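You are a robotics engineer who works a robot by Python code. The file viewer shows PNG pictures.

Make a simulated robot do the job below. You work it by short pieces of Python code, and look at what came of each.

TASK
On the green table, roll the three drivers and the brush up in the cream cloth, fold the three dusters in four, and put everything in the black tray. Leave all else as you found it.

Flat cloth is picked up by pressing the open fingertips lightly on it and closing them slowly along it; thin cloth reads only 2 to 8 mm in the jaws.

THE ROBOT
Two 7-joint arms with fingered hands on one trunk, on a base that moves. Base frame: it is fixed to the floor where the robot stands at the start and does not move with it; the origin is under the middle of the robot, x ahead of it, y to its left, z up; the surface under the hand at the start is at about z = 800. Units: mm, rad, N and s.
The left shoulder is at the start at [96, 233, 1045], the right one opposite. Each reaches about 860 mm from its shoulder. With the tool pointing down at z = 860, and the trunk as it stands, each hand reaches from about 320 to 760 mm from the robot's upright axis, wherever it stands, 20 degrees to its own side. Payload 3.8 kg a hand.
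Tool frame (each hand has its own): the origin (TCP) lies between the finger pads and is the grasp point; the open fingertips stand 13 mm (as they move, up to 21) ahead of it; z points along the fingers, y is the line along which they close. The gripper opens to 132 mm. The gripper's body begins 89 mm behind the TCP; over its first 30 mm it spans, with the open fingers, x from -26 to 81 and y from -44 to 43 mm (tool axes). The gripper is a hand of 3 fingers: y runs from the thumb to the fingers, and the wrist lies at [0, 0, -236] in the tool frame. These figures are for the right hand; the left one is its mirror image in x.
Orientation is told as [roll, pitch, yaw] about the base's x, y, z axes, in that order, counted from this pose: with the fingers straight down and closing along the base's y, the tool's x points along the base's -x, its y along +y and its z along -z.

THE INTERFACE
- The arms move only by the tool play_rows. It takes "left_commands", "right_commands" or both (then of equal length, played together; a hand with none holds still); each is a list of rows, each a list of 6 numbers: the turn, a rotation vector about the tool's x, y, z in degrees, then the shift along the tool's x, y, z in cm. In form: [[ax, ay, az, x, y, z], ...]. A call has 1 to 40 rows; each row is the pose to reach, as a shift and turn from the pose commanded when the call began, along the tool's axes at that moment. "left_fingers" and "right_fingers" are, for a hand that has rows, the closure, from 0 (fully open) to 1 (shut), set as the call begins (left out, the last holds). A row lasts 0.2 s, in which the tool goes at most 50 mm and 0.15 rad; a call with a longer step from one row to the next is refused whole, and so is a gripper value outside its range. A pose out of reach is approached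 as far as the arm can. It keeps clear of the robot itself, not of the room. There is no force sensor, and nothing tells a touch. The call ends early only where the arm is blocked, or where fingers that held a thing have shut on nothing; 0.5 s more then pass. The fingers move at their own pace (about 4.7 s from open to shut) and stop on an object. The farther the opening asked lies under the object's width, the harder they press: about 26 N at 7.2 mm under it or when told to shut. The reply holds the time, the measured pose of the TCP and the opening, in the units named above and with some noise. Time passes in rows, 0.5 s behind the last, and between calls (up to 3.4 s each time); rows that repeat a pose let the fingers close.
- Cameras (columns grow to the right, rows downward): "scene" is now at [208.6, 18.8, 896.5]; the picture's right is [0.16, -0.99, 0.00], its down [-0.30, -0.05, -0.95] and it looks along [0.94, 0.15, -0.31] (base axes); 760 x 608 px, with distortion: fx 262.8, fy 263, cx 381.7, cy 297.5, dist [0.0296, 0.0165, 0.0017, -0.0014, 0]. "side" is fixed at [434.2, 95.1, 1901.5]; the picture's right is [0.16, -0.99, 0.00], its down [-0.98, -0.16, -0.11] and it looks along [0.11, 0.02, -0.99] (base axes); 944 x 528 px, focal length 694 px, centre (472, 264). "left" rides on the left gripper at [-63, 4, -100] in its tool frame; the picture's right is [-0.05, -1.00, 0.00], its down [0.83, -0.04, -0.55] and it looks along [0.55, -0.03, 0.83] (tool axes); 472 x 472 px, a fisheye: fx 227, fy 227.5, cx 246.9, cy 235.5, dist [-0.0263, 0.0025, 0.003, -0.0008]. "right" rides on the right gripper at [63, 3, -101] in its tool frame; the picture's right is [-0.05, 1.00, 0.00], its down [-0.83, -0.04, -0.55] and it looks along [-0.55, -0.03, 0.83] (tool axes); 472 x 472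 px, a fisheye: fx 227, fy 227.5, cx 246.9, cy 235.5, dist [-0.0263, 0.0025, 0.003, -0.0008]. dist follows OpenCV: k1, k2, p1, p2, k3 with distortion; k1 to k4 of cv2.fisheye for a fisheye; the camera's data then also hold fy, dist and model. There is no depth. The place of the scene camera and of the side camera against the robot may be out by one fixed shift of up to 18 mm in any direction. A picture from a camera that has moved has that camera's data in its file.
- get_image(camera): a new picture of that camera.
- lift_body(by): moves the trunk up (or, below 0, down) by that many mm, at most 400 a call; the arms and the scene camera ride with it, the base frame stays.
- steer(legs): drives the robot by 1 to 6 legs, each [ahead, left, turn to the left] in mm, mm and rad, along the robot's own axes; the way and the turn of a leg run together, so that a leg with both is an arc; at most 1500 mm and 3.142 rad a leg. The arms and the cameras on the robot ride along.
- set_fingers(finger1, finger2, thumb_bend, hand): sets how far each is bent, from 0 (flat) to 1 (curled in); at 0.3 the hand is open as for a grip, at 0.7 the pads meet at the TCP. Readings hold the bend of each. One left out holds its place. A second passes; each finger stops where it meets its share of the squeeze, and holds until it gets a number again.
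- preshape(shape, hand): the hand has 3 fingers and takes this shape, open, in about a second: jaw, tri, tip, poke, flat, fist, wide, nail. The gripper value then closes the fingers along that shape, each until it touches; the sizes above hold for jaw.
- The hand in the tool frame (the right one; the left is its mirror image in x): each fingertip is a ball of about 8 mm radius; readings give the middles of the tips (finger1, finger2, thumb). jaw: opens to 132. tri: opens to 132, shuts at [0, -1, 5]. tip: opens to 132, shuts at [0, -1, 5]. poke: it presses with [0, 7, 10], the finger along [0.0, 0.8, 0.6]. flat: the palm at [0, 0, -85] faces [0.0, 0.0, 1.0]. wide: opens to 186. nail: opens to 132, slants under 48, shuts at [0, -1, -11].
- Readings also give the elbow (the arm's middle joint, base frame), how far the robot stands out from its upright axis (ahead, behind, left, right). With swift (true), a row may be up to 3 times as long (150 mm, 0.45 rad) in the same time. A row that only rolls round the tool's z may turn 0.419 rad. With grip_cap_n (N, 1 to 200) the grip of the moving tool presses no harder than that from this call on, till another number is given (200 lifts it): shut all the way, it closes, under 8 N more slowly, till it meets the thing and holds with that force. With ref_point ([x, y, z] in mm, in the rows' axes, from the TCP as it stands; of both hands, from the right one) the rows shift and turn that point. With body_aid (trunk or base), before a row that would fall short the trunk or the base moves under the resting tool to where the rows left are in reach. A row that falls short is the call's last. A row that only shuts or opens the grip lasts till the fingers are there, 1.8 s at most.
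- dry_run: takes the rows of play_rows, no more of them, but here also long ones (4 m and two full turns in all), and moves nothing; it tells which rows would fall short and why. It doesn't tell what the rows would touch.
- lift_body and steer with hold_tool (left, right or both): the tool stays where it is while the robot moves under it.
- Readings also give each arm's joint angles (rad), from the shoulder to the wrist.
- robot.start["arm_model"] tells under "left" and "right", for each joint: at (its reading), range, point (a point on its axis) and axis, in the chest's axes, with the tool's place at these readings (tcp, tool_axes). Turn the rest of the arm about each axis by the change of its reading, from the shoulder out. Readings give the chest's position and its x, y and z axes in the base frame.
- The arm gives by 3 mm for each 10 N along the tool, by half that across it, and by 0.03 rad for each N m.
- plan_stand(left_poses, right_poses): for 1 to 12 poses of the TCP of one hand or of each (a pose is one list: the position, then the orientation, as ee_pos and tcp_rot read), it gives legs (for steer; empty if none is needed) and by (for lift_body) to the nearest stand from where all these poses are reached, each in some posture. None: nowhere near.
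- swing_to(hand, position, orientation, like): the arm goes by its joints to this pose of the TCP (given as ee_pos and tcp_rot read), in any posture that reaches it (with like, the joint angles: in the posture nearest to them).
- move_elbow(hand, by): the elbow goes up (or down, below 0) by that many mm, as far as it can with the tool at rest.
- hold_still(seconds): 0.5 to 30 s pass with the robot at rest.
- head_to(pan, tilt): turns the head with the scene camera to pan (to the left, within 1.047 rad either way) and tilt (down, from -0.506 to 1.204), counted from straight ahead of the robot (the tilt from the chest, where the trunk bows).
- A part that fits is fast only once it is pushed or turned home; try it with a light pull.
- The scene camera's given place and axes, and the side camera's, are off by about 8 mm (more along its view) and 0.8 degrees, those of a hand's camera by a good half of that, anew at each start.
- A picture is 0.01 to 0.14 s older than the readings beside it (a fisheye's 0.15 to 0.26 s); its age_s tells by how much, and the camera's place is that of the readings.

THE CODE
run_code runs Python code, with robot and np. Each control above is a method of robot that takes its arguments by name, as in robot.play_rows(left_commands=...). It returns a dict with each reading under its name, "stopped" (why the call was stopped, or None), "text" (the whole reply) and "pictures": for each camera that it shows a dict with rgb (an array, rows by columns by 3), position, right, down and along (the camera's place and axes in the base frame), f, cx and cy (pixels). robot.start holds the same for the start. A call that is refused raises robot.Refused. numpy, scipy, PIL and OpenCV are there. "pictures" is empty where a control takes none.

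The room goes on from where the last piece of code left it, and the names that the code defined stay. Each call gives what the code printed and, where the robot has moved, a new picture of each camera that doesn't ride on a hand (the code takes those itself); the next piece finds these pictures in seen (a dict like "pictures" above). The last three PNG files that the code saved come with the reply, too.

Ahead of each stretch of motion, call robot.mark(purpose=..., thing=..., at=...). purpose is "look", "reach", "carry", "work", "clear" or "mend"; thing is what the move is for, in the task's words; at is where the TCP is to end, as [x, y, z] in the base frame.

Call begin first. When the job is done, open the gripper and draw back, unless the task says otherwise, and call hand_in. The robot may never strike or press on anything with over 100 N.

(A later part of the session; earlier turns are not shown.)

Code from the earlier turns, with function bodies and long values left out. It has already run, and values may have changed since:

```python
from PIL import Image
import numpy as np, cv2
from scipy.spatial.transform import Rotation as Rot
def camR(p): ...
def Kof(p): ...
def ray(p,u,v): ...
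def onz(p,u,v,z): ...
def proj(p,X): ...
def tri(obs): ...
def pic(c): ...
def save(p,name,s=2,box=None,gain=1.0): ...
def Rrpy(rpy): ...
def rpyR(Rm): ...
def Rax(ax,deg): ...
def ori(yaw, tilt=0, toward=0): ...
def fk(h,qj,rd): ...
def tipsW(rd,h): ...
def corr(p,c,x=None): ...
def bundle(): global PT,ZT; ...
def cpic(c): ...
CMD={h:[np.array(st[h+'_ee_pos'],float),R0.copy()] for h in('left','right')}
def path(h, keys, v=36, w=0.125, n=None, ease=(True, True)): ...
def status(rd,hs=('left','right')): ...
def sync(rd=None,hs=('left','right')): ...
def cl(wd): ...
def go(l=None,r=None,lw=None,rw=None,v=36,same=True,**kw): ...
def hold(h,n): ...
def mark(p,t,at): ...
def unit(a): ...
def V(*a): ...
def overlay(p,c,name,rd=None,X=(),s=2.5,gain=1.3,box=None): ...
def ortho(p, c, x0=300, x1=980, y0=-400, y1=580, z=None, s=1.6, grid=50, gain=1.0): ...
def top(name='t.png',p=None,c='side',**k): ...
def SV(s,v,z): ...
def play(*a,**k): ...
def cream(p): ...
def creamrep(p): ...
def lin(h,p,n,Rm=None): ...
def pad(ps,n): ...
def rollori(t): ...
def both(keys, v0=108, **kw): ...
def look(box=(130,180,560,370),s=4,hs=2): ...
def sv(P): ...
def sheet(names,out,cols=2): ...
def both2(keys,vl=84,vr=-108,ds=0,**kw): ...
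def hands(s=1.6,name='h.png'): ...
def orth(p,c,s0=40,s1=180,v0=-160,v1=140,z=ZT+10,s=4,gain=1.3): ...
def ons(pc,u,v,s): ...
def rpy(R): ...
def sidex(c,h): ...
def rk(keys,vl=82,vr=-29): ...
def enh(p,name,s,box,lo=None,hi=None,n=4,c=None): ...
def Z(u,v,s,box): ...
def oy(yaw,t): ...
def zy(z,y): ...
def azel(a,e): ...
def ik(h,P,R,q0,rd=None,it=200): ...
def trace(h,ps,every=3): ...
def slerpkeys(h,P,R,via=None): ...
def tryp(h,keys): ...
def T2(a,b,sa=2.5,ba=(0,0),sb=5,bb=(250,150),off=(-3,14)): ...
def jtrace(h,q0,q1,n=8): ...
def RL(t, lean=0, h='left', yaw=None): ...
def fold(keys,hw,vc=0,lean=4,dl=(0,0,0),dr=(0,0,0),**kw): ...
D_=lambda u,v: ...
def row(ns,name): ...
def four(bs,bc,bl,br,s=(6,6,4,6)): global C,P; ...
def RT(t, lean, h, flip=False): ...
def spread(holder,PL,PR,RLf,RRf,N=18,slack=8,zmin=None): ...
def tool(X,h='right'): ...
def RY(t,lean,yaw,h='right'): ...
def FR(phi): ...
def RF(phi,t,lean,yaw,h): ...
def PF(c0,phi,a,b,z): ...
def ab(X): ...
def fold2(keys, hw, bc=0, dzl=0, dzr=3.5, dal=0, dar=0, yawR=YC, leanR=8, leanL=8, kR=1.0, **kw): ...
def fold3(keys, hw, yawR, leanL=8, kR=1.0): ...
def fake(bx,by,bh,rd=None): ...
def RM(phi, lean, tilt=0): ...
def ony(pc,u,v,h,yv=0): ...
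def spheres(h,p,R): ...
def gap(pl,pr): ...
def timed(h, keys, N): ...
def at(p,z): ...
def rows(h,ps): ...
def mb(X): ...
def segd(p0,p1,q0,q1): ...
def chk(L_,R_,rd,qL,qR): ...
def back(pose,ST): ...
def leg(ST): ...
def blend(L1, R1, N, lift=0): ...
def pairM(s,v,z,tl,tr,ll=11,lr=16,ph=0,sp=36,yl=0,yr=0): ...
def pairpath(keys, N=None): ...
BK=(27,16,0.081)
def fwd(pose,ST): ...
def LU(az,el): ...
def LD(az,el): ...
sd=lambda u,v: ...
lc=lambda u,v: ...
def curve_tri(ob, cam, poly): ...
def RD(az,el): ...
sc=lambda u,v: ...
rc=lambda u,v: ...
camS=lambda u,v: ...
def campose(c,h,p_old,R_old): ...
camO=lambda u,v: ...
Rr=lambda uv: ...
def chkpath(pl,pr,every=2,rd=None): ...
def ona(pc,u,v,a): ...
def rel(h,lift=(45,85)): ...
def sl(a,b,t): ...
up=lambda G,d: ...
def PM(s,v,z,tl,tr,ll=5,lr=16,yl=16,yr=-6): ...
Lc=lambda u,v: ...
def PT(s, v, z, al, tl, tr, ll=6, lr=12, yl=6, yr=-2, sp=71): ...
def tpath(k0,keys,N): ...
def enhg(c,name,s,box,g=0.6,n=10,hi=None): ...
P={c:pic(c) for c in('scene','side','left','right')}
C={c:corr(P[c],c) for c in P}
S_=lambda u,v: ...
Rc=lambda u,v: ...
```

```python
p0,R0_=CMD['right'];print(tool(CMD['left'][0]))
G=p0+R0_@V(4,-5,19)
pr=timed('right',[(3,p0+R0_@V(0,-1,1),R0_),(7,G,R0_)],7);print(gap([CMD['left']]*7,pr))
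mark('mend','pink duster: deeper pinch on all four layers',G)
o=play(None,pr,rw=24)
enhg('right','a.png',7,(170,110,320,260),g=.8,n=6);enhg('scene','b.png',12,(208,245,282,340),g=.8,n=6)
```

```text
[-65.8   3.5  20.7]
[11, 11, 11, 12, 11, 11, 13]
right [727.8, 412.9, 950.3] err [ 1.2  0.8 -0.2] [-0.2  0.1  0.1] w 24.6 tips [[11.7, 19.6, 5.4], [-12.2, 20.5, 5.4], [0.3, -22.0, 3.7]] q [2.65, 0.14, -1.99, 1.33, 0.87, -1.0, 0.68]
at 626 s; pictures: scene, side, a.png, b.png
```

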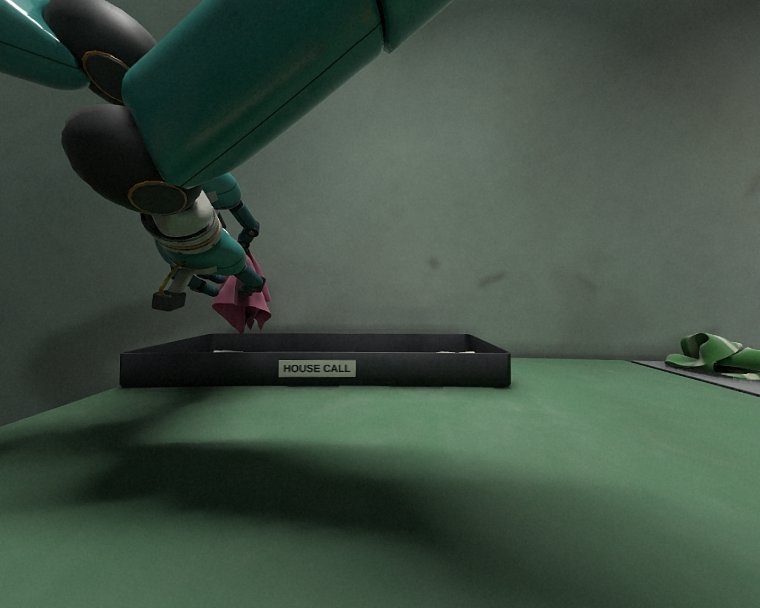

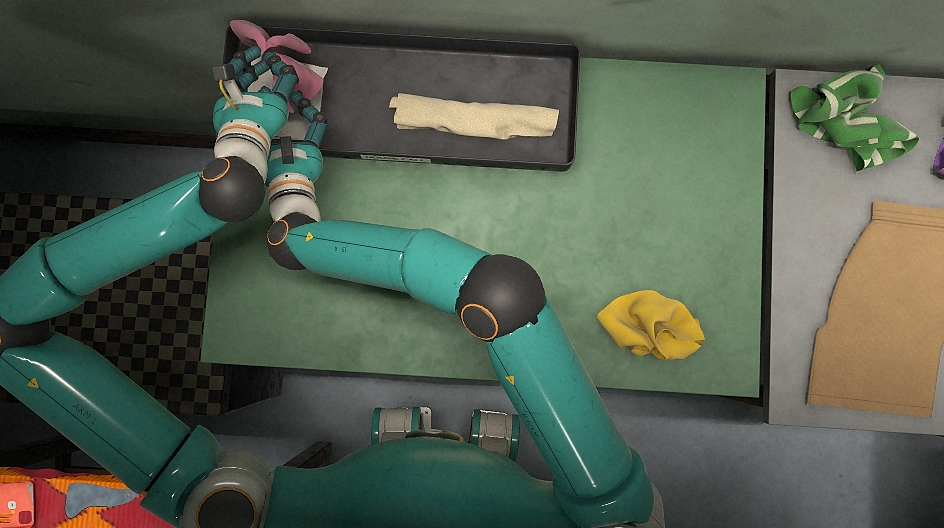

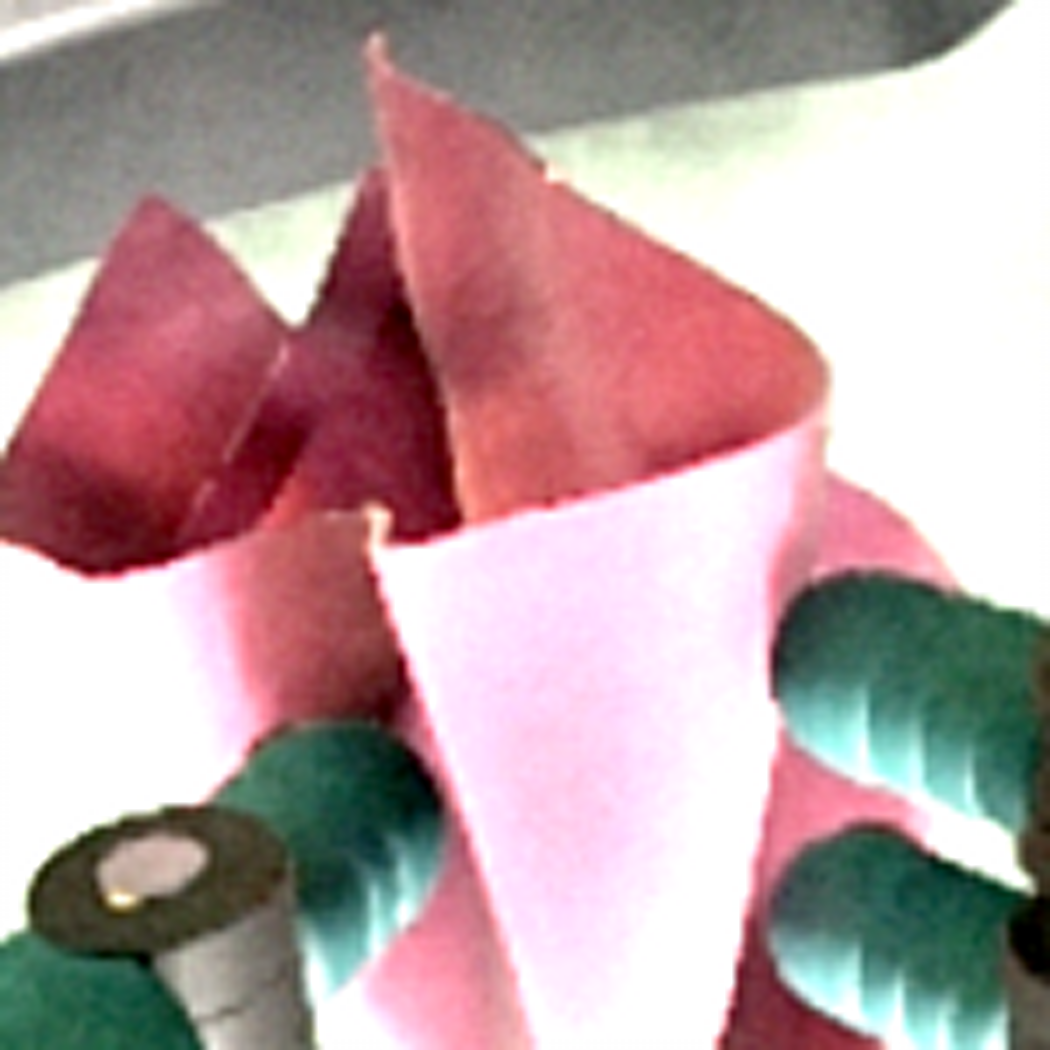

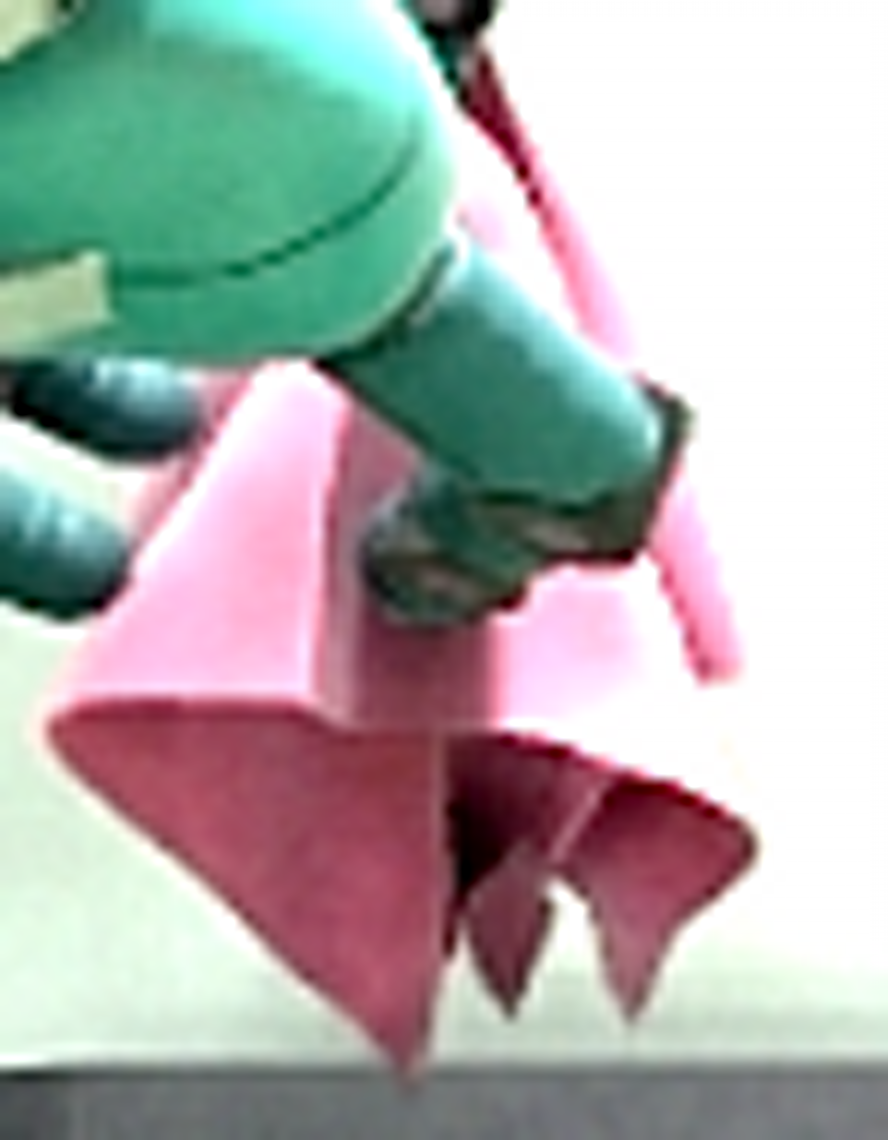

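```python
P={c:pic(c) for c in('scene','side','left','right')};C={c:corr(P[c],c) for c in P}
S_=lambda u,v:(C['scene'],*Z(u,v,12,(208,245)));Rc=lambda u,v:(C['right'],*Z(u,v,7,(170,110)))
for n,obs in [('outer L',[S_(412,1085),Rc(375,35)]),('outer R',[S_(633,1025),Rc(152,193)]),('inner',[S_(512,1022),Rc(372,168)]),('L lobe',[S_(45,730),Rc(830,385)])]:
    X,r=tri(obs);print(n,sv(X),np.round(r,1))
print('near edge');poly=[(412,1085),(330,995),(230,900),(130,815),(45,730)]
for uv in [(440,95),(500,130),(550,175),(680,250)]:
    X,r=curve_tri(Rc(*uv),S_,poly);print(uv,sv(X),r)
print('side edge');poly=[(412,1085),(425,1010),(435,940),(440,840),(440,740)]
for uv in [(385,130),(398,210),(412,290),(445,410)]:
    X,r=curve_tri(Rc(*uv),S_,poly);print(uv,sv(X),r)
print('R: near edge');poly=[(633,1025),(680,925),(760,860)]
for uv in [(110,255),(60,360),(0,465)]:
    X,r=curve_tri(Rc(*uv),S_,poly);print(uv,sv(X),r)
print('R: side edge');poly=[(633,1025),(600,960),(590,895),(555,870)]
for uv in [(200,225),(250,280),(290,335)]:
    X,r=curve_tri(Rc(*uv),S_,poly);print(uv,sv(X),r)
```

```text
outer L [414.8 311.1 864. ] [2.7 2.7]
outer R [425.9 282.6 871.8] [2.1 2.1]
inner [445.9 311.8 870.2] [1.7 1.7]
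L lobe [367.8 332.6 920.5] [1.1 1.1]
near edge
(440, 95) [437.2 322.5 863.4] 0.0
(500, 130) [435.9 328.2 870.7] 0.1
(550, 175) [421.7 328.9 882. ] 0.0
(680, 250) [417.1 340.  895.6] 0.1
side edge
(385, 130) [420.5 311.4 871.6] 0.1
(398, 210) [420.9 310.1 881.7] 0.1
(412, 290) [420.2 308.7 892. ] 0.0
(445, 410) [420.3 308.3 906.6] 0.0
R: near edge
(110, 255) [419.1 276.6 877.8] 0.1
(60, 360) [412.5 268.4 889.4] 0.0
(0, 465) [413.4 258.8 898.3] 0.0
R: side edge
(200, 225) [439.2 288.2 871.9] 0.2
(250, 280) [439.1 292.4 880.8] 0.1
(290, 335) [440.8 295.4 889.1] 0.1
at 626 s; pictures: none, as the robot has not moved
```

```python
mark('mend','pink duster: back over the table to fold it anew',back(CMD['left'],(0,0,0))[0]*0+V(650,315,1016))
o=robot.steer(legs=[leg(BK)]);LAST=o;sync(LAST);print(LAST['robot x, y, heading'],CMD['left'][0],CMD['right'][0],o['stopped'])
qL=np.array(LAST['left_joint angles']);qR=np.array(LAST['right_joint angles'])
z=CMD['left'][1][:,2];print('left az el',np.degrees(np.arctan2(z[1],z[0])),np.degrees(np.arcsin(z[2])))
```

```text
[22.9, 11.8, 0.085] [ 660.8  309.6 1015.3] [630.9 308.5 949.7] None
left az el 8.732351788516654 -31.919773680962393
at 628 s; pictures: scene, side
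```

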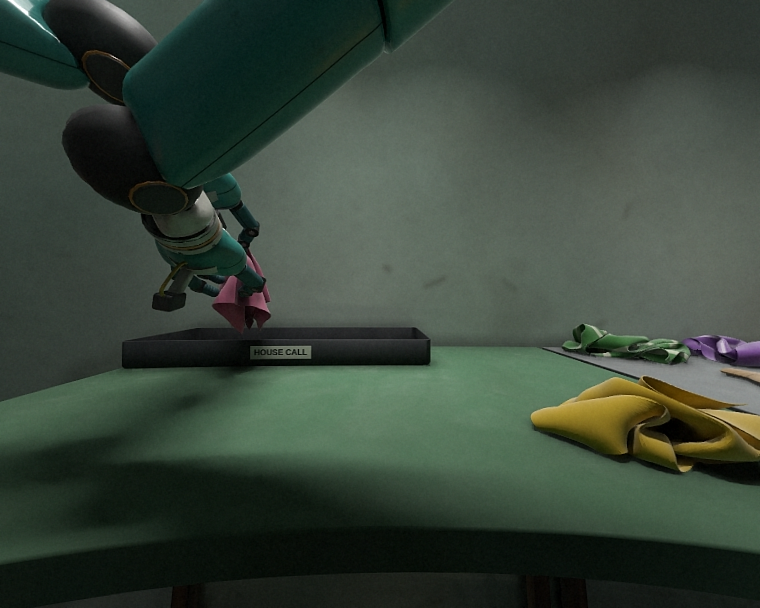

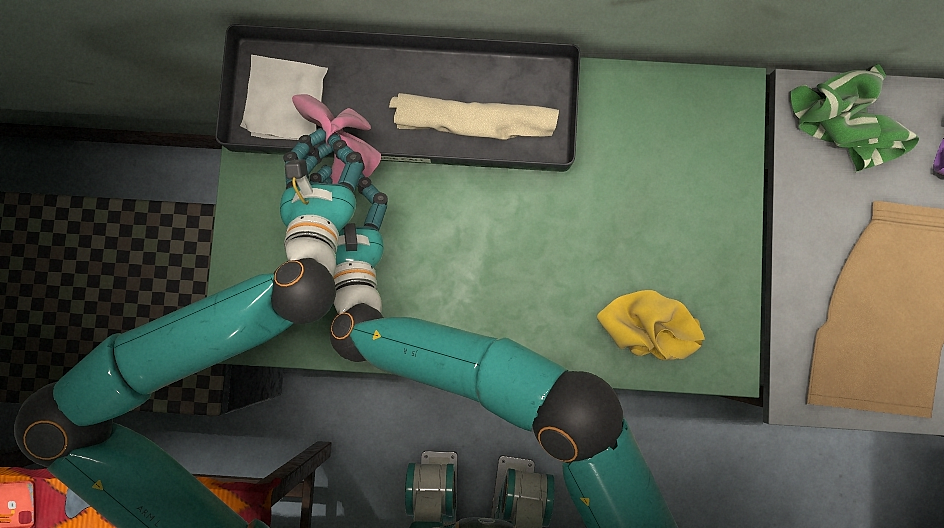

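```python
RLh=CMD['left'][1].copy();PLh=V(560,135,1300)
tipE=PLh+V(42,-15,-144);Rg=RD(50,68);pre=tipE+V(0,0,18)-52*Rg[:,2];print(pre,pre-236*Rg[:,2])
p0,R0_=CMD['right']
pl=timed('left',[(3,CMD['left'][0]+V(0,-4,22),RLh),(9,V(610,230,1170),RLh),(16,PLh,RLh)],16)
pr=timed('right',[(3,p0+V(-16,-22,4),sl(R0_,Rg,.08)),(9,V(585,160,1010),sl(R0_,Rg,.52)),(16,pre,Rg)],16)
print(np.degrees(Rot.from_matrix(Rg@R0_.T).magnitude()));chkpath(pl,pr,2);trace('right',pr,2)
o=play(pl,pr,dry=True)
```

```text
[ 589.5  105.1 1125.8] [532.7  37.4 907. ]
92.08625160308945
1 d 87 Lq4 2.03 q6 1.25 e 0.000 | Rq4 1.46 e 0.000 | arms 150 hands 36 q7 [-0.2  0.8] Rq6 -1.07
3 d 110 Lq4 2.01 q6 1.29 e 0.000 | Rq4 1.63 e 0.000 | arms 199 hands 61 q7 [-0.2  1. ] Rq6 -1.20
5 d 140 Lq4 2.00 q6 1.40 e 0.000 | Rq4 1.85 e 0.000 | arms 265 hands 93 q7 [-0.2  1.2] Rq6 -1.47
7 d 168 Lq4 1.96 q6 1.53 e 0.000 | Rq4 1.96 e 0.000 | arms 296 hands 123 q7 [-0.2  1.4] Rq6 -1.77
9 d 182 Lq4 1.90 q6 1.63 e 0.000 | Rq4 1.92 e 0.000 | arms 298 hands 138 q7 [-0.2  1.4] Rq6 -1.96
11 d 187 Lq4 1.81 q6 1.71 e 0.000 | Rq4 1.85 e 0.000 | arms 346 hands 145 q7 [-0.2  1.2] Rq6 -2.01
13 d 186 Lq4 1.70 q6 1.77 e 0.000 | Rq4 1.73 e 0.000 | arms 369 hands 145 q7 [-0.2  1.2] Rq6 -2.01
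15 d 179 Lq4 1.57 q6 1.82 e 0.000 | Rq4 1.56 e 0.000 | arms 376 hands 139 q7 [-0.3  1.2] Rq6 -2.01
1 [2.66, 0.17, -2.01, 1.46, 0.74, -1.07, 0.83] 0.0 elbow [ 380.  -38. 1181.] wrist [ 410.  214. 1022.]
3 [2.67, 0.21, -2.07, 1.63, 0.55, -1.2, 1.02] 0.0 elbow [ 385.  -50. 1188.] wrist [395. 181. 998.]
5 [2.67, 0.26, -2.18, 1.85, 0.27, -1.47, 1.23] 0.0 elbow [ 393.  -67. 1191.] wrist [383. 123. 961.]
7 [2.64, 0.28, -2.32, 1.96, 0.01, -1.77, 1.37] 0.0 elbow [ 403.  -77. 1182.] wrist [389.  70. 922.]
9 [2.61, 0.27, -2.44, 1.92, -0.16, -1.96, 1.44] 0.0 elbow [ 409.  -79. 1170.] wrist [413.  45. 898.]
11 [2.45, 0.44, -2.33, 1.85, -0.57, -2.01, 1.23] 0.0 elbow [ 442. -135. 1135.] wrist [447.  32. 887.]
13 [2.37, 0.52, -2.26, 1.73, -0.83, -2.01, 1.19] 0.0 elbow [ 452. -162. 1117.] wrist [487.  28. 890.]
15 [2.34, 0.53, -2.2, 1.56, -0.98, -2.01, 1.22] 0.0 elbow [ 454. -167. 1110.] wrist [533.  37. 907.]
every row is in reach
left fingertips at the last pose, as now bent (base frame): [[567.0, 147.0, 1308.0], [557.0, 140.0, 1287.0], [564.0, 129.0, 1299.0]]
right fingertips at the last pose, as now bent (base frame): [[582.0, 128.0, 1126.0], [567.0, 111.0, 1135.0], [607.0, 92.0, 1130.0]]
at 629 s; pictures: scene, side
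```

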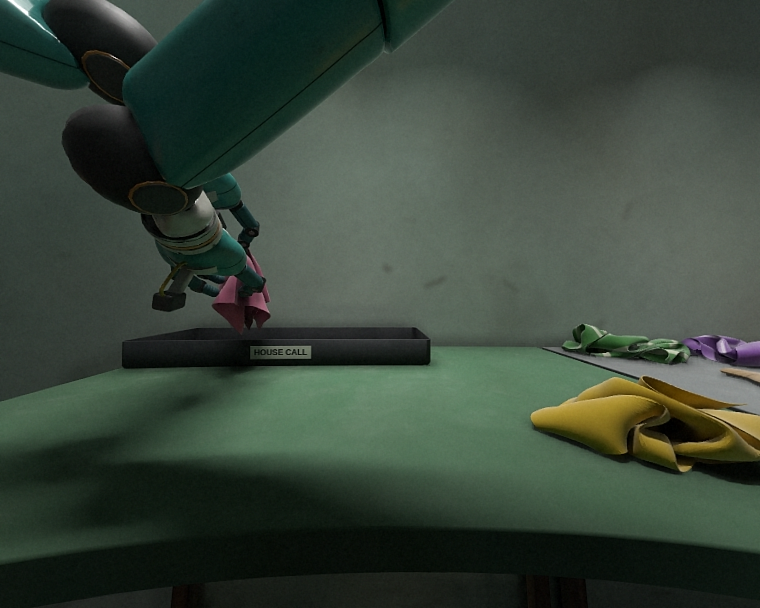

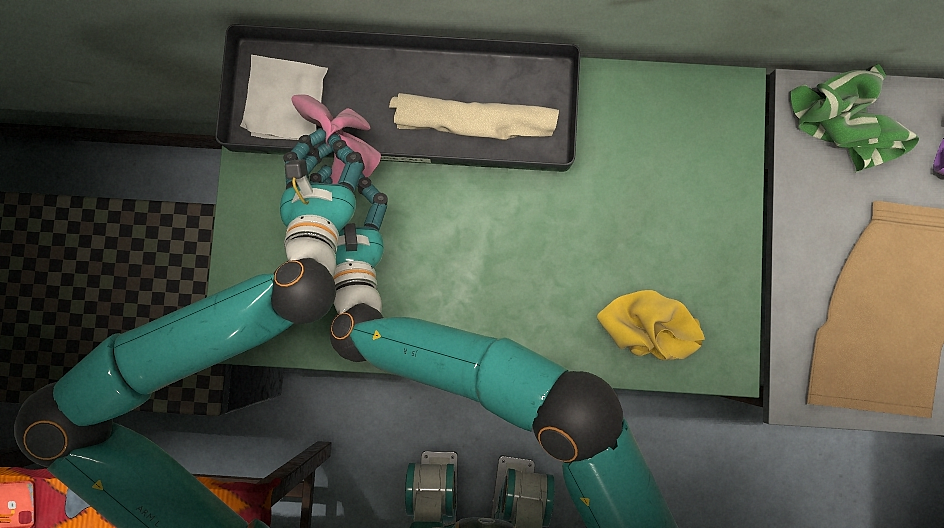

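```python
mark('mend','pink duster: a corner, to fold it anew',pre)
o=play(pl,pr);print(LAST['right_elbow'])
```

```text
left [558.8, 134.1, 1300.8] err [-1.2 -0.9  0.8] [-0.1 -0.   0.2] w 0.0 tips [[-12.0, 9.8, 3.2], [12.0, 6.5, 5.6], [-0.2, -6.1, 3.9]] q [2.82, 0.94, -1.18, 1.57, -1.83, 1.83, -0.27]
right [588.7, 104.9, 1126.4] err [-0.8 -0.2  0.6] [-0.2 -0.1 -0.1] w 24.4 tips [[11.7, 19.6, 5.4], [-12.2, 20.2, 4.8], [0.3, -22.0, 3.7]] q [2.21, 0.62, -1.98, 1.57, -1.18, -1.85, 1.13]
[460.9, -201.0, 1075.9]
at 633 s; pictures: scene, side
```

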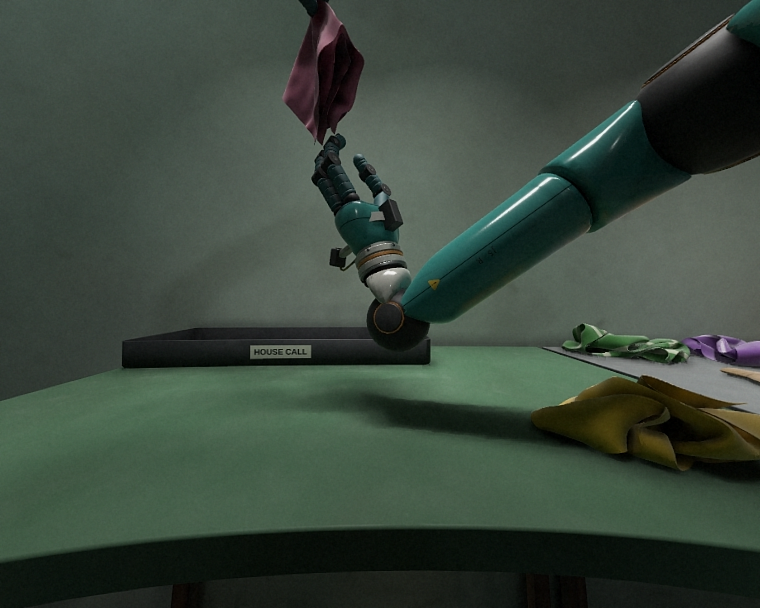

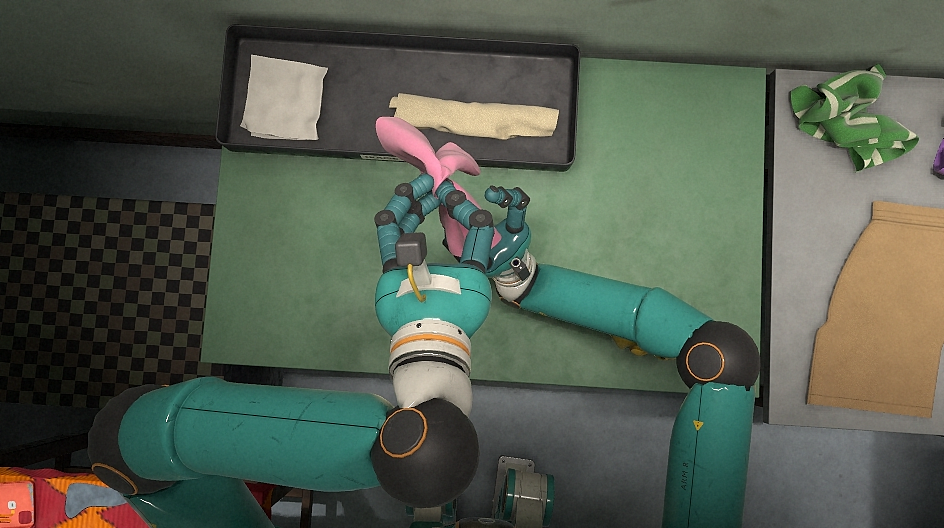

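```python
P={c:pic(c) for c in('scene','side','left','right')};C={c:corr(P[c],c) for c in P}
bR=(150,90,350,290);bS=(290,50,400,200)
enh(P['right'],'a.png',5,bR,n=5,c='right');enh(P['scene'],'b.png',7,bS,n=5,c='scene')
```

```text
at 634 s; pictures: a.png, b.png
```

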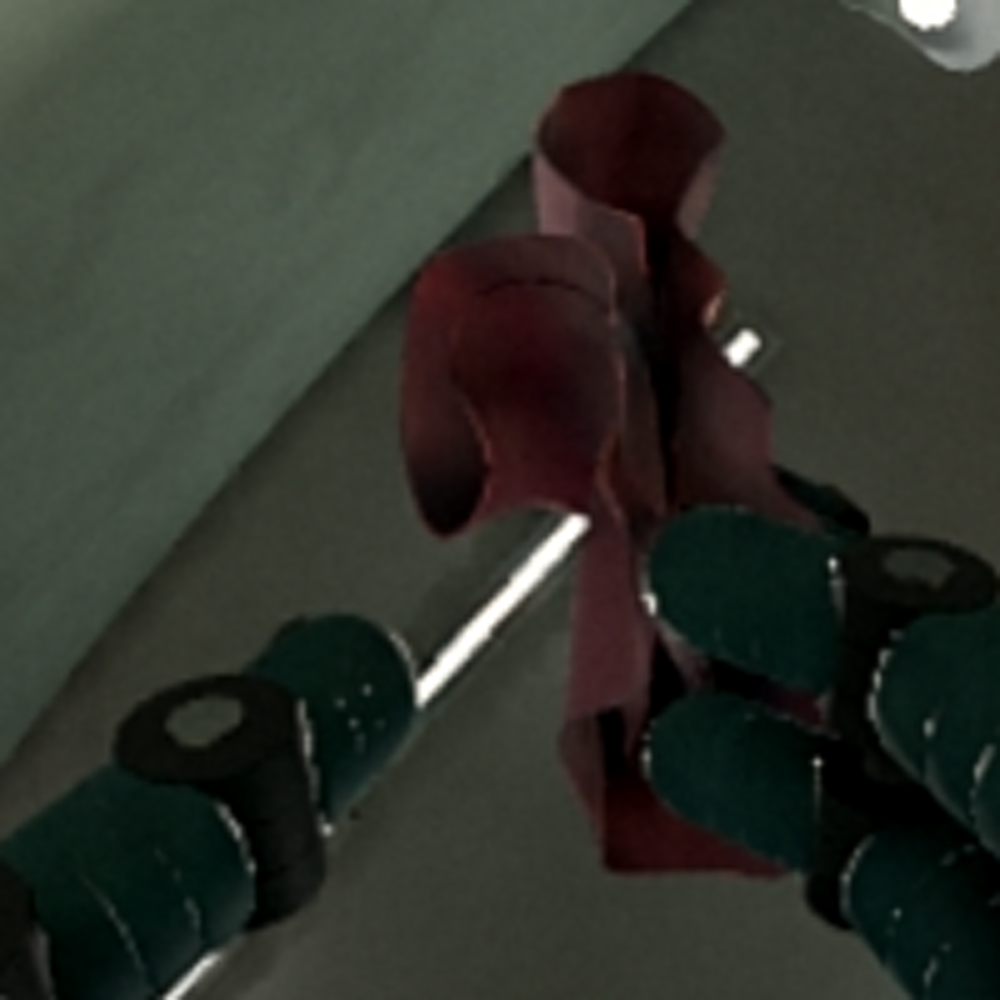

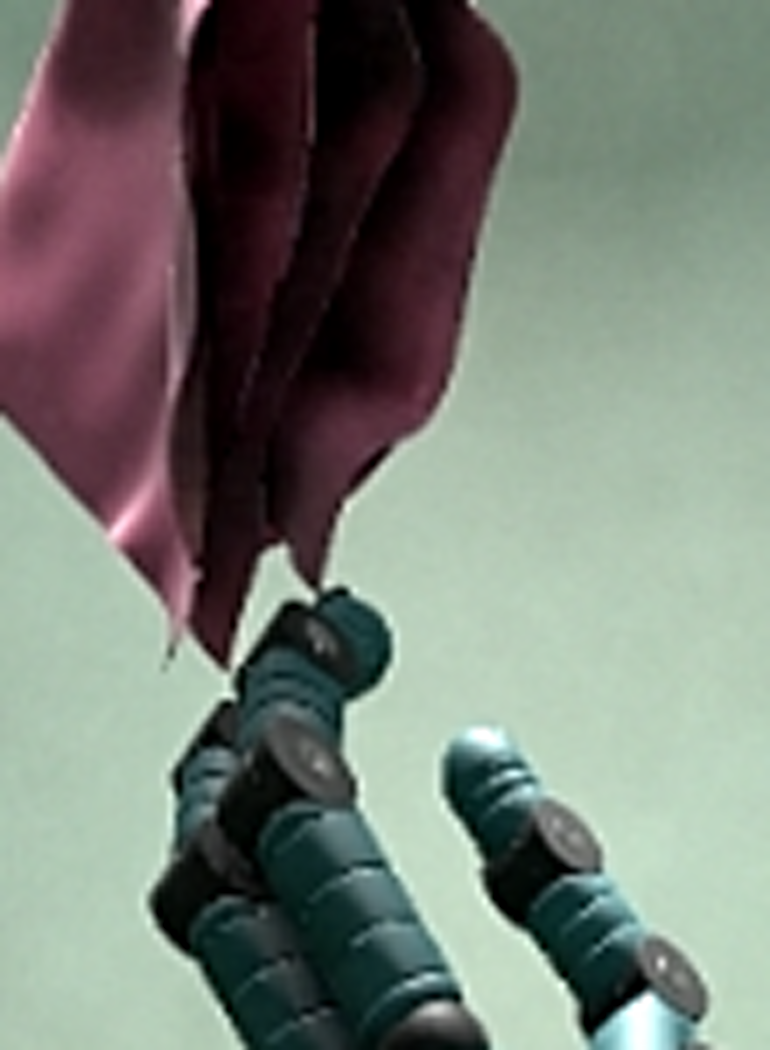

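```python
enhg('scene','a.png',7,(270,0,385,150),g=.75,n=10)
enhg('right','b.png',6,(210,90,340,280),g=.8,n=10,hi=90)
enh(P['side'],'c.png',7,(365,105,515,270),n=4,c='side')
```

```text
at 634 s; pictures: a.png, b.png, c.png
```

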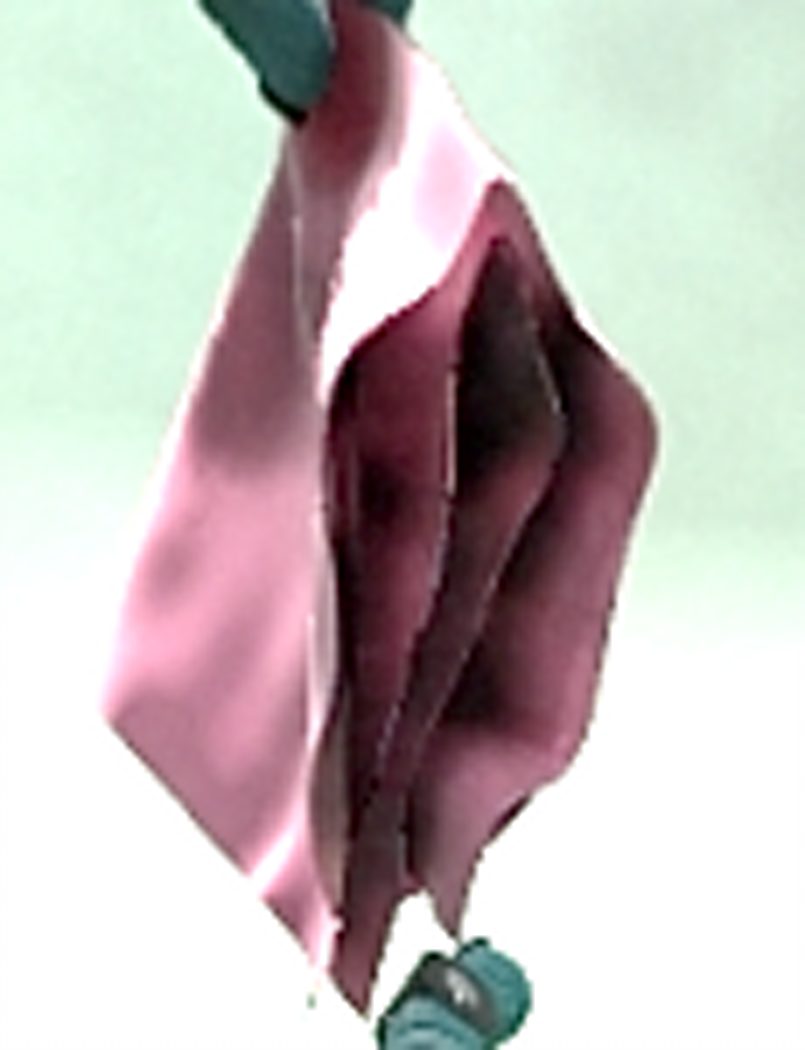

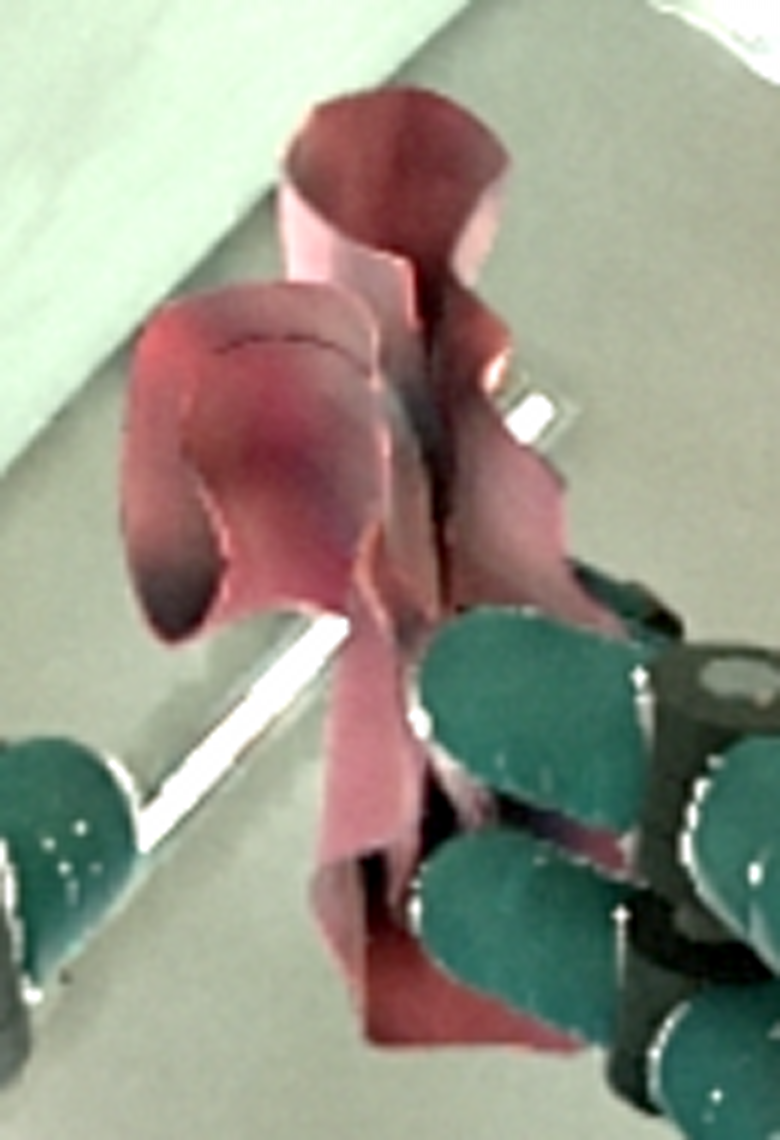

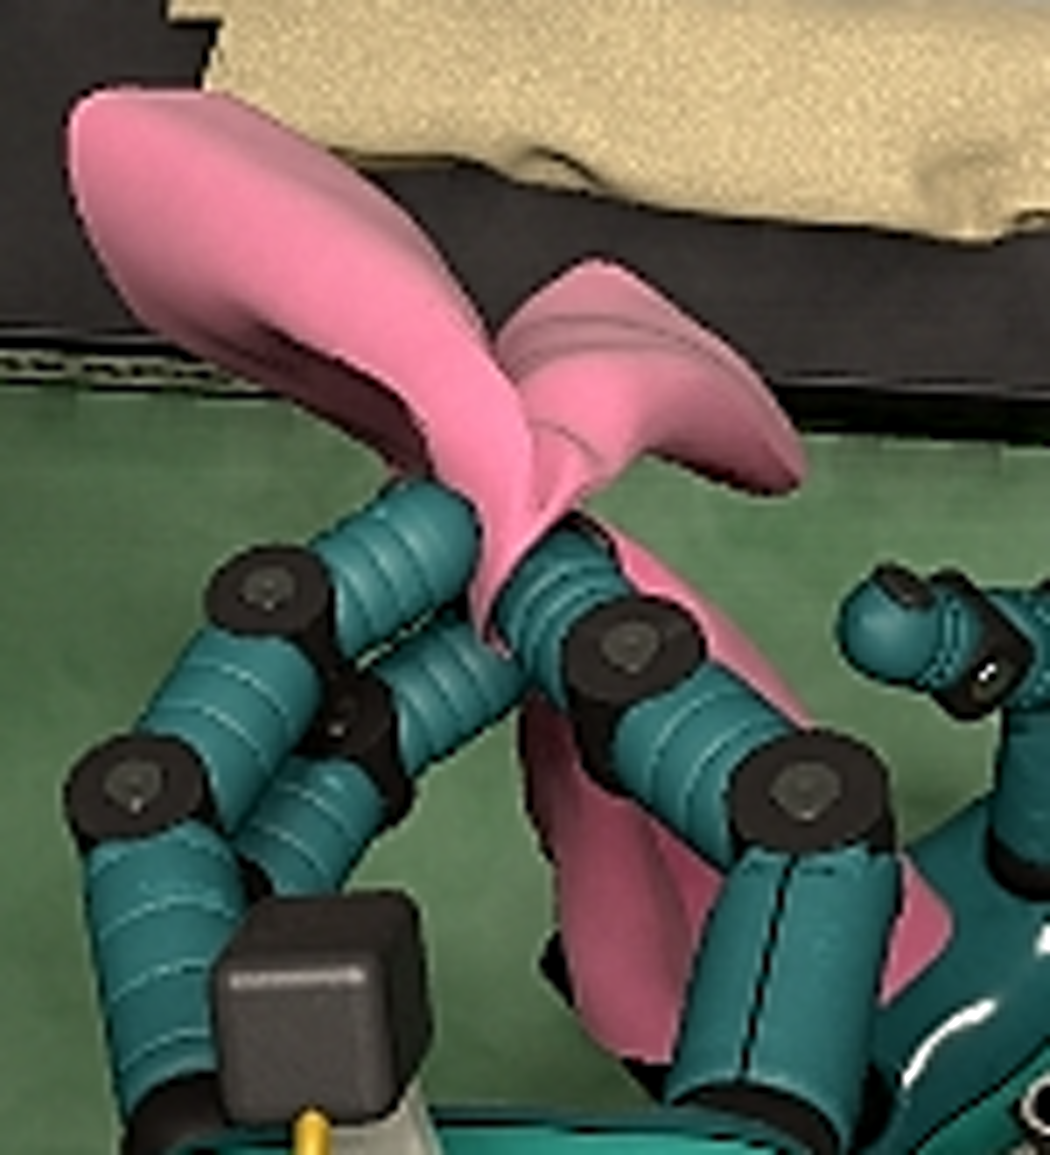

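```python
S_=lambda u,v:(C['scene'],*Z(u,v,7,(270,0)));Rc=lambda u,v:(C['right'],*Z(u,v,6,(210,90)));D_=lambda u,v:(C['side'],*Z(u,v,7,(365,105)))
PLc=np.array(LAST['left_ee_pos'])
for n,uv in [('apex',(500,180)),('inner apex',(497,237)),('Lsh',(325,400)),('Rsh',(660,420)),('Rlow',(585,750))]:
    o_,d_=ray(*S_(*uv))
    for L in (85,100,115):
        b=(o_-PLc)@d_;t=-b-np.sqrt(max(b*b-((o_-PLc)@(o_-PLc)-L*L),0));X=o_+t*d_
        print(n,L,np.round(X),'side',np.round((proj(C['side'],X)[0]-(365,105))*7),'right',np.round((proj(C['right'],X)[0]-(210,90))*6))
```

```text
apex 85 [ 525.   97. 1232.] side [ 802. 1004.] right [544. 997.]
apex 100 [ 514.   94. 1221.] side [ 806. 1096.] right [ 595. 1066.]
apex 115 [ 502.   92. 1210.] side [ 811. 1184.] right [ 648. 1137.]
inner apex 85 [ 530.   99. 1229.] side [794. 970.] right [533. 978.]
inner apex 100 [ 518.   96. 1218.] side [ 799. 1065.] right [ 586. 1050.]
inner apex 115 [ 507.   93. 1207.] side [ 804. 1155.] right [ 641. 1123.]
Lsh 85 [ 542.  131. 1218.] side [581. 862.] right [616. 797.]
Lsh 100 [ 529.  127. 1206.] side [599. 969.] right [680. 882.]
Lsh 115 [ 516.  123. 1195.] side [ 614. 1068.] right [742. 969.]
Rsh 85 [ 571.   79. 1238.] side [985. 690.] right [271. 913.]
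Rsh 100 [ 551.   76. 1220.] side [977. 856.] right [ 357. 1024.]
Rsh 115 [ 535.   73. 1206.] side [971. 982.] right [ 432. 1120.]
Rlow 85 [ 623.  103. 1218.] side [868. 336.] right [100. 621.]
Rlow 100 [ 623.  103. 1218.] side [868. 336.] right [100. 621.]
Rlow 115 [ 594.   97. 1198.] side [870. 570.] right [223. 777.]
at 634 s; pictures: none, as the robot has not moved
```

```python
a=np.mean([pic('right')['rgb'] for _ in range(10)],0)[90:280,210:340];a=cv2.resize((np.clip((a-3)/87,0,1)**.8*255).astype(np.float32),None,fx=6,fy=6,interpolation=cv2.INTER_CUBIC);a=np.clip(a,0,255).astype(np.uint8).copy()
for n,uv,col in [('oL',(310,1005),(255,255,0)),('in',(362,1015),(0,255,255)),('oR',(457,940),(0,255,0)),('oR1',(478,860),(0,0,255)),('Rlow',(585,750),(255,0,255)),('in2',(402,870),(255,255,255))]:
    o_,d_=ray(*S_(*uv));pts=[]
    for L in np.arange(125,175,10):
        b=(o_-PLc)@d_;D=b*b-((o_-PLc)@(o_-PLc)-L*L)
        if D<0: continue
        for sg in(-1,1):
            X=o_+(-b+sg*np.sqrt(D))*d_;q=(proj(C['right'],X)[0]-(210,90))*6+2.5
            cv2.circle(a,tuple(int(x) for x in q),3,col,-1);cv2.putText(a,str(L),(int(q[0])+4,int(q[1])+4),0,.38,col,1)
            if L==155 and sg<0: print(n,np.round(X),tool(X))
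Image.fromarray(a).save('a.png')
```

```text
oL [ 595.  153. 1151.] [28.7 26.3 38.7]
in [ 599.  144. 1152.] [24.6 17.1 37.2]
oR [ 569.  117. 1147.] [-11.   22.4  18. ]
oR1 [ 550.  108. 1148.] [-29.6  31.7  11.8]
Rlow [ 535.   86. 1155.] [-56.4  29.    8.5]
in2 [ 549.  121. 1147.] [-20.   40.8  13.9]
at 634 s; pictures: a.png
```

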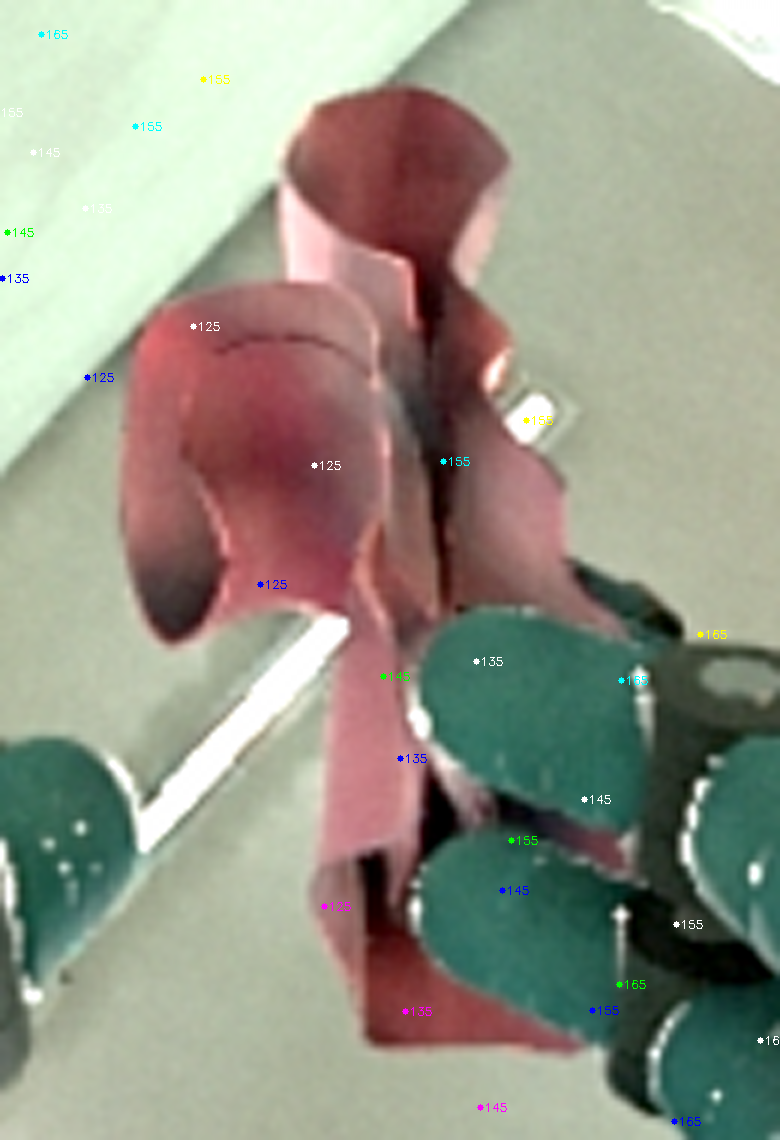

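```python
enhg('right','a.png',12,(250,135,320,250),g=.9,n=14,hi=75)
enhg('scene','b.png',16,(305,90,360,152),g=.8,n=14,hi=95)
```

```text
at 634 s; pictures: a.png, b.png
```

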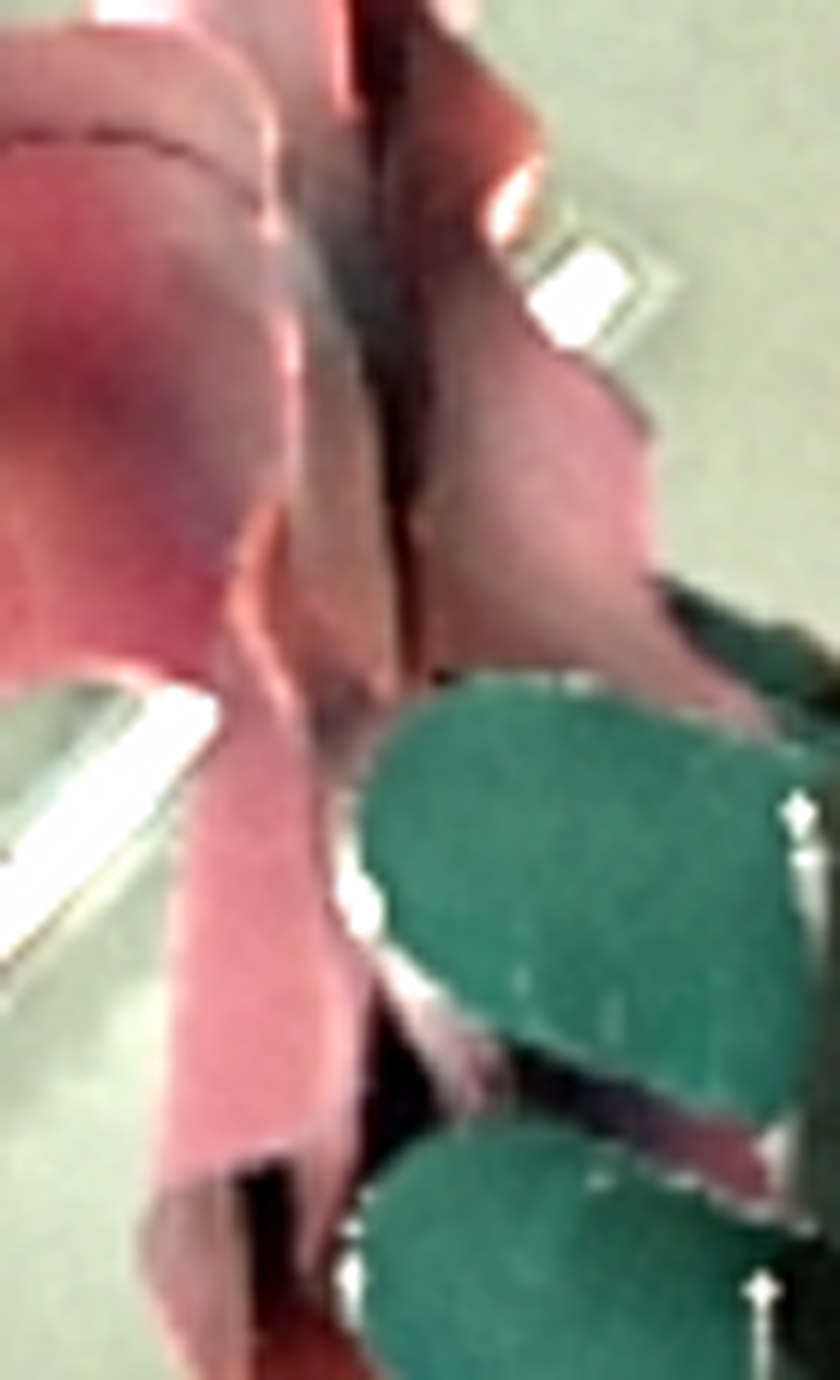

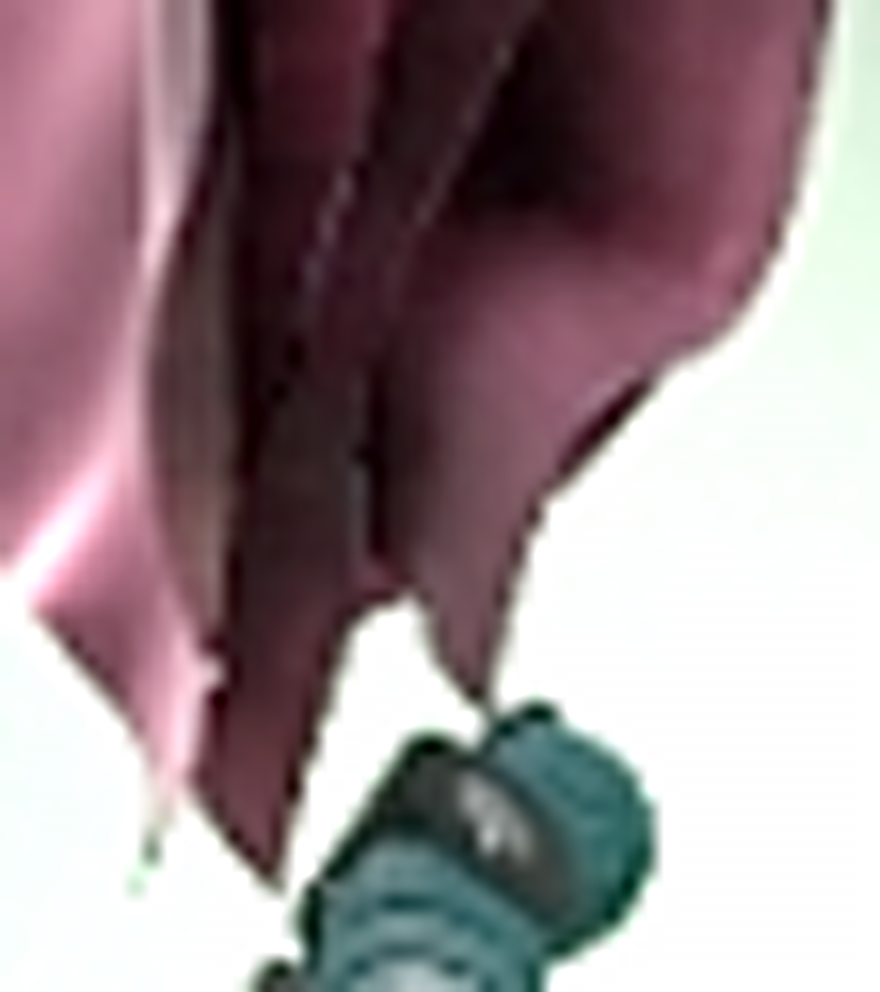

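```python
S_=lambda u,v:(C['scene'],*Z(u,v,16,(305,90)));Rc=lambda u,v:(C['right'],*Z(u,v,12,(250,135)))
for uv in [(240,590),(265,660),(290,720)]:
    X,r=tri([S_(490,720),Rc(*uv)]);print('tip',uv,np.round(X),tool(X),np.round(r,1))
X,r=tri([S_(135,890),Rc(500,235)]);print('oL',np.round(X),tool(X),np.round(r,1))
X,r=tri([S_(275,890),Rc(300,260)]);print('in',np.round(X),tool(X),np.round(r,1))
poly=[(240,590),(290,720),(330,950),(325,1110),(250,1160),(160,1180),(145,1250),(195,1380)]
for uv in [(505,630),(545,505),(600,440),(650,385),(760,280),(810,140)]:
    X,r=curve_tri(S_(*uv),Rc,poly);print('near edge',uv,X,tool(X),r,np.round((proj(C['right'],X)[0]-(250,135))*12))
poly=[(240,590),(280,500),(295,360),(270,230),(270,110)]
for uv in [(440,660),(412,598)]:
    X,r=curve_tri(S_(*uv),Rc,poly);print('side edge',uv,X,tool(X),r)
poly=[(300,260),(370,420),(390,650),(340,800),(365,980),(350,1150),(310,1280)]
for uv in [(310,750),(350,630),(362,480),(385,290),(450,170)]:
    X,r=curve_tri(S_(*uv),Rc,poly);print('inner',uv,X,tool(X),r)
```

```text
tip (240, 590) [ 600.  128. 1165.] [ 8.   6.  45.1] [3.2 3.2]
tip (265, 660) [ 596.  126. 1163.] [ 5.5  7.7 41.6] [2.5 2.5]
tip (290, 720) [ 593.  124. 1161.] [ 3.3  9.3 38.6] [1.9 1.9]
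oL [ 600.  155. 1152.] [32.8 23.6 40.7] [1.3 1.3]
in [ 608.  146. 1156.] [29.9 12.  43.8] [0.2 0.2]
near edge (505, 630) [ 584.1  118.8 1162.7] [-6.6 12.4 36.6] 0.0 [317. 907.]
near edge (545, 505) [ 579.   114.  1169.4] [-15.5  13.1  40.1] 0.0 [ 323. 1011.]
near edge (600, 440) [ 575.4  108.6 1171.9] [-22.5  12.4  40. ] 0.0 [ 310. 1111.]
near edge (650, 385) [ 575.9  104.5 1176.4] [-26.8   9.4  43.1] 0.0 [ 257. 1145.]
near edge (760, 280) [ 577.4   95.6 1185.4] [-35.5   2.5  49.2] 0.0 [ 147. 1212.]
near edge (810, 140) [ 571.9   90.4 1192. ] [-45.    3.3  52.5] 0.0 [ 160. 1299.]
side edge (440, 660) [ 599.1  129.8 1170. ] [ 7.4  7.9 50.1] 1.2
side edge (412, 598) [ 598.7  131.1 1175. ] [ 6.2  9.1 55. ] 0.2
inner (310, 750) [ 596.4  139.4 1160.9] [16.  16.2 43.8] 0.0
inner (350, 630) [ 590.2  133.9 1167.1] [ 6.1 17.4 46.5] 0.0
inner (362, 480) [ 588.   132.1 1178. ] [-0.6 17.9 55.5] 0.0
inner (385, 290) [ 585.4  129.2 1191.5] [-9.3 18.  66.6] 0.0
inner (450, 170) [ 580.   122.1 1197. ] [-19.6  17.5  68.3] 0.0
at 634 s; pictures: none, as the robot has not moved
```

```python
oldR=dict(C['right']);p0,R0_=CMD['right']
Rg=RD(50,58);G=p0+R0_@V(-14,11,4)
pr=path('right',[(G,Rg,8)]);print(len(pr))
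mark('mend','pink duster: a corner, to fold it anew',G)
o=play(None,pr,rw=20)
```

```text
3
right [572.5, 102.7, 1135.3] err [-1.2 -0.7  0.6] [-0.1 -0.1 -0.2] w 19.2 tips [[12.1, 17.9, 4.8], [-12.2, 19.1, 6.3], [-0.5, -20.2, 3.6]] q [2.25, 0.76, -1.95, 1.82, -1.13, -1.7, 1.02]
at 635 s; pictures: scene, side
```

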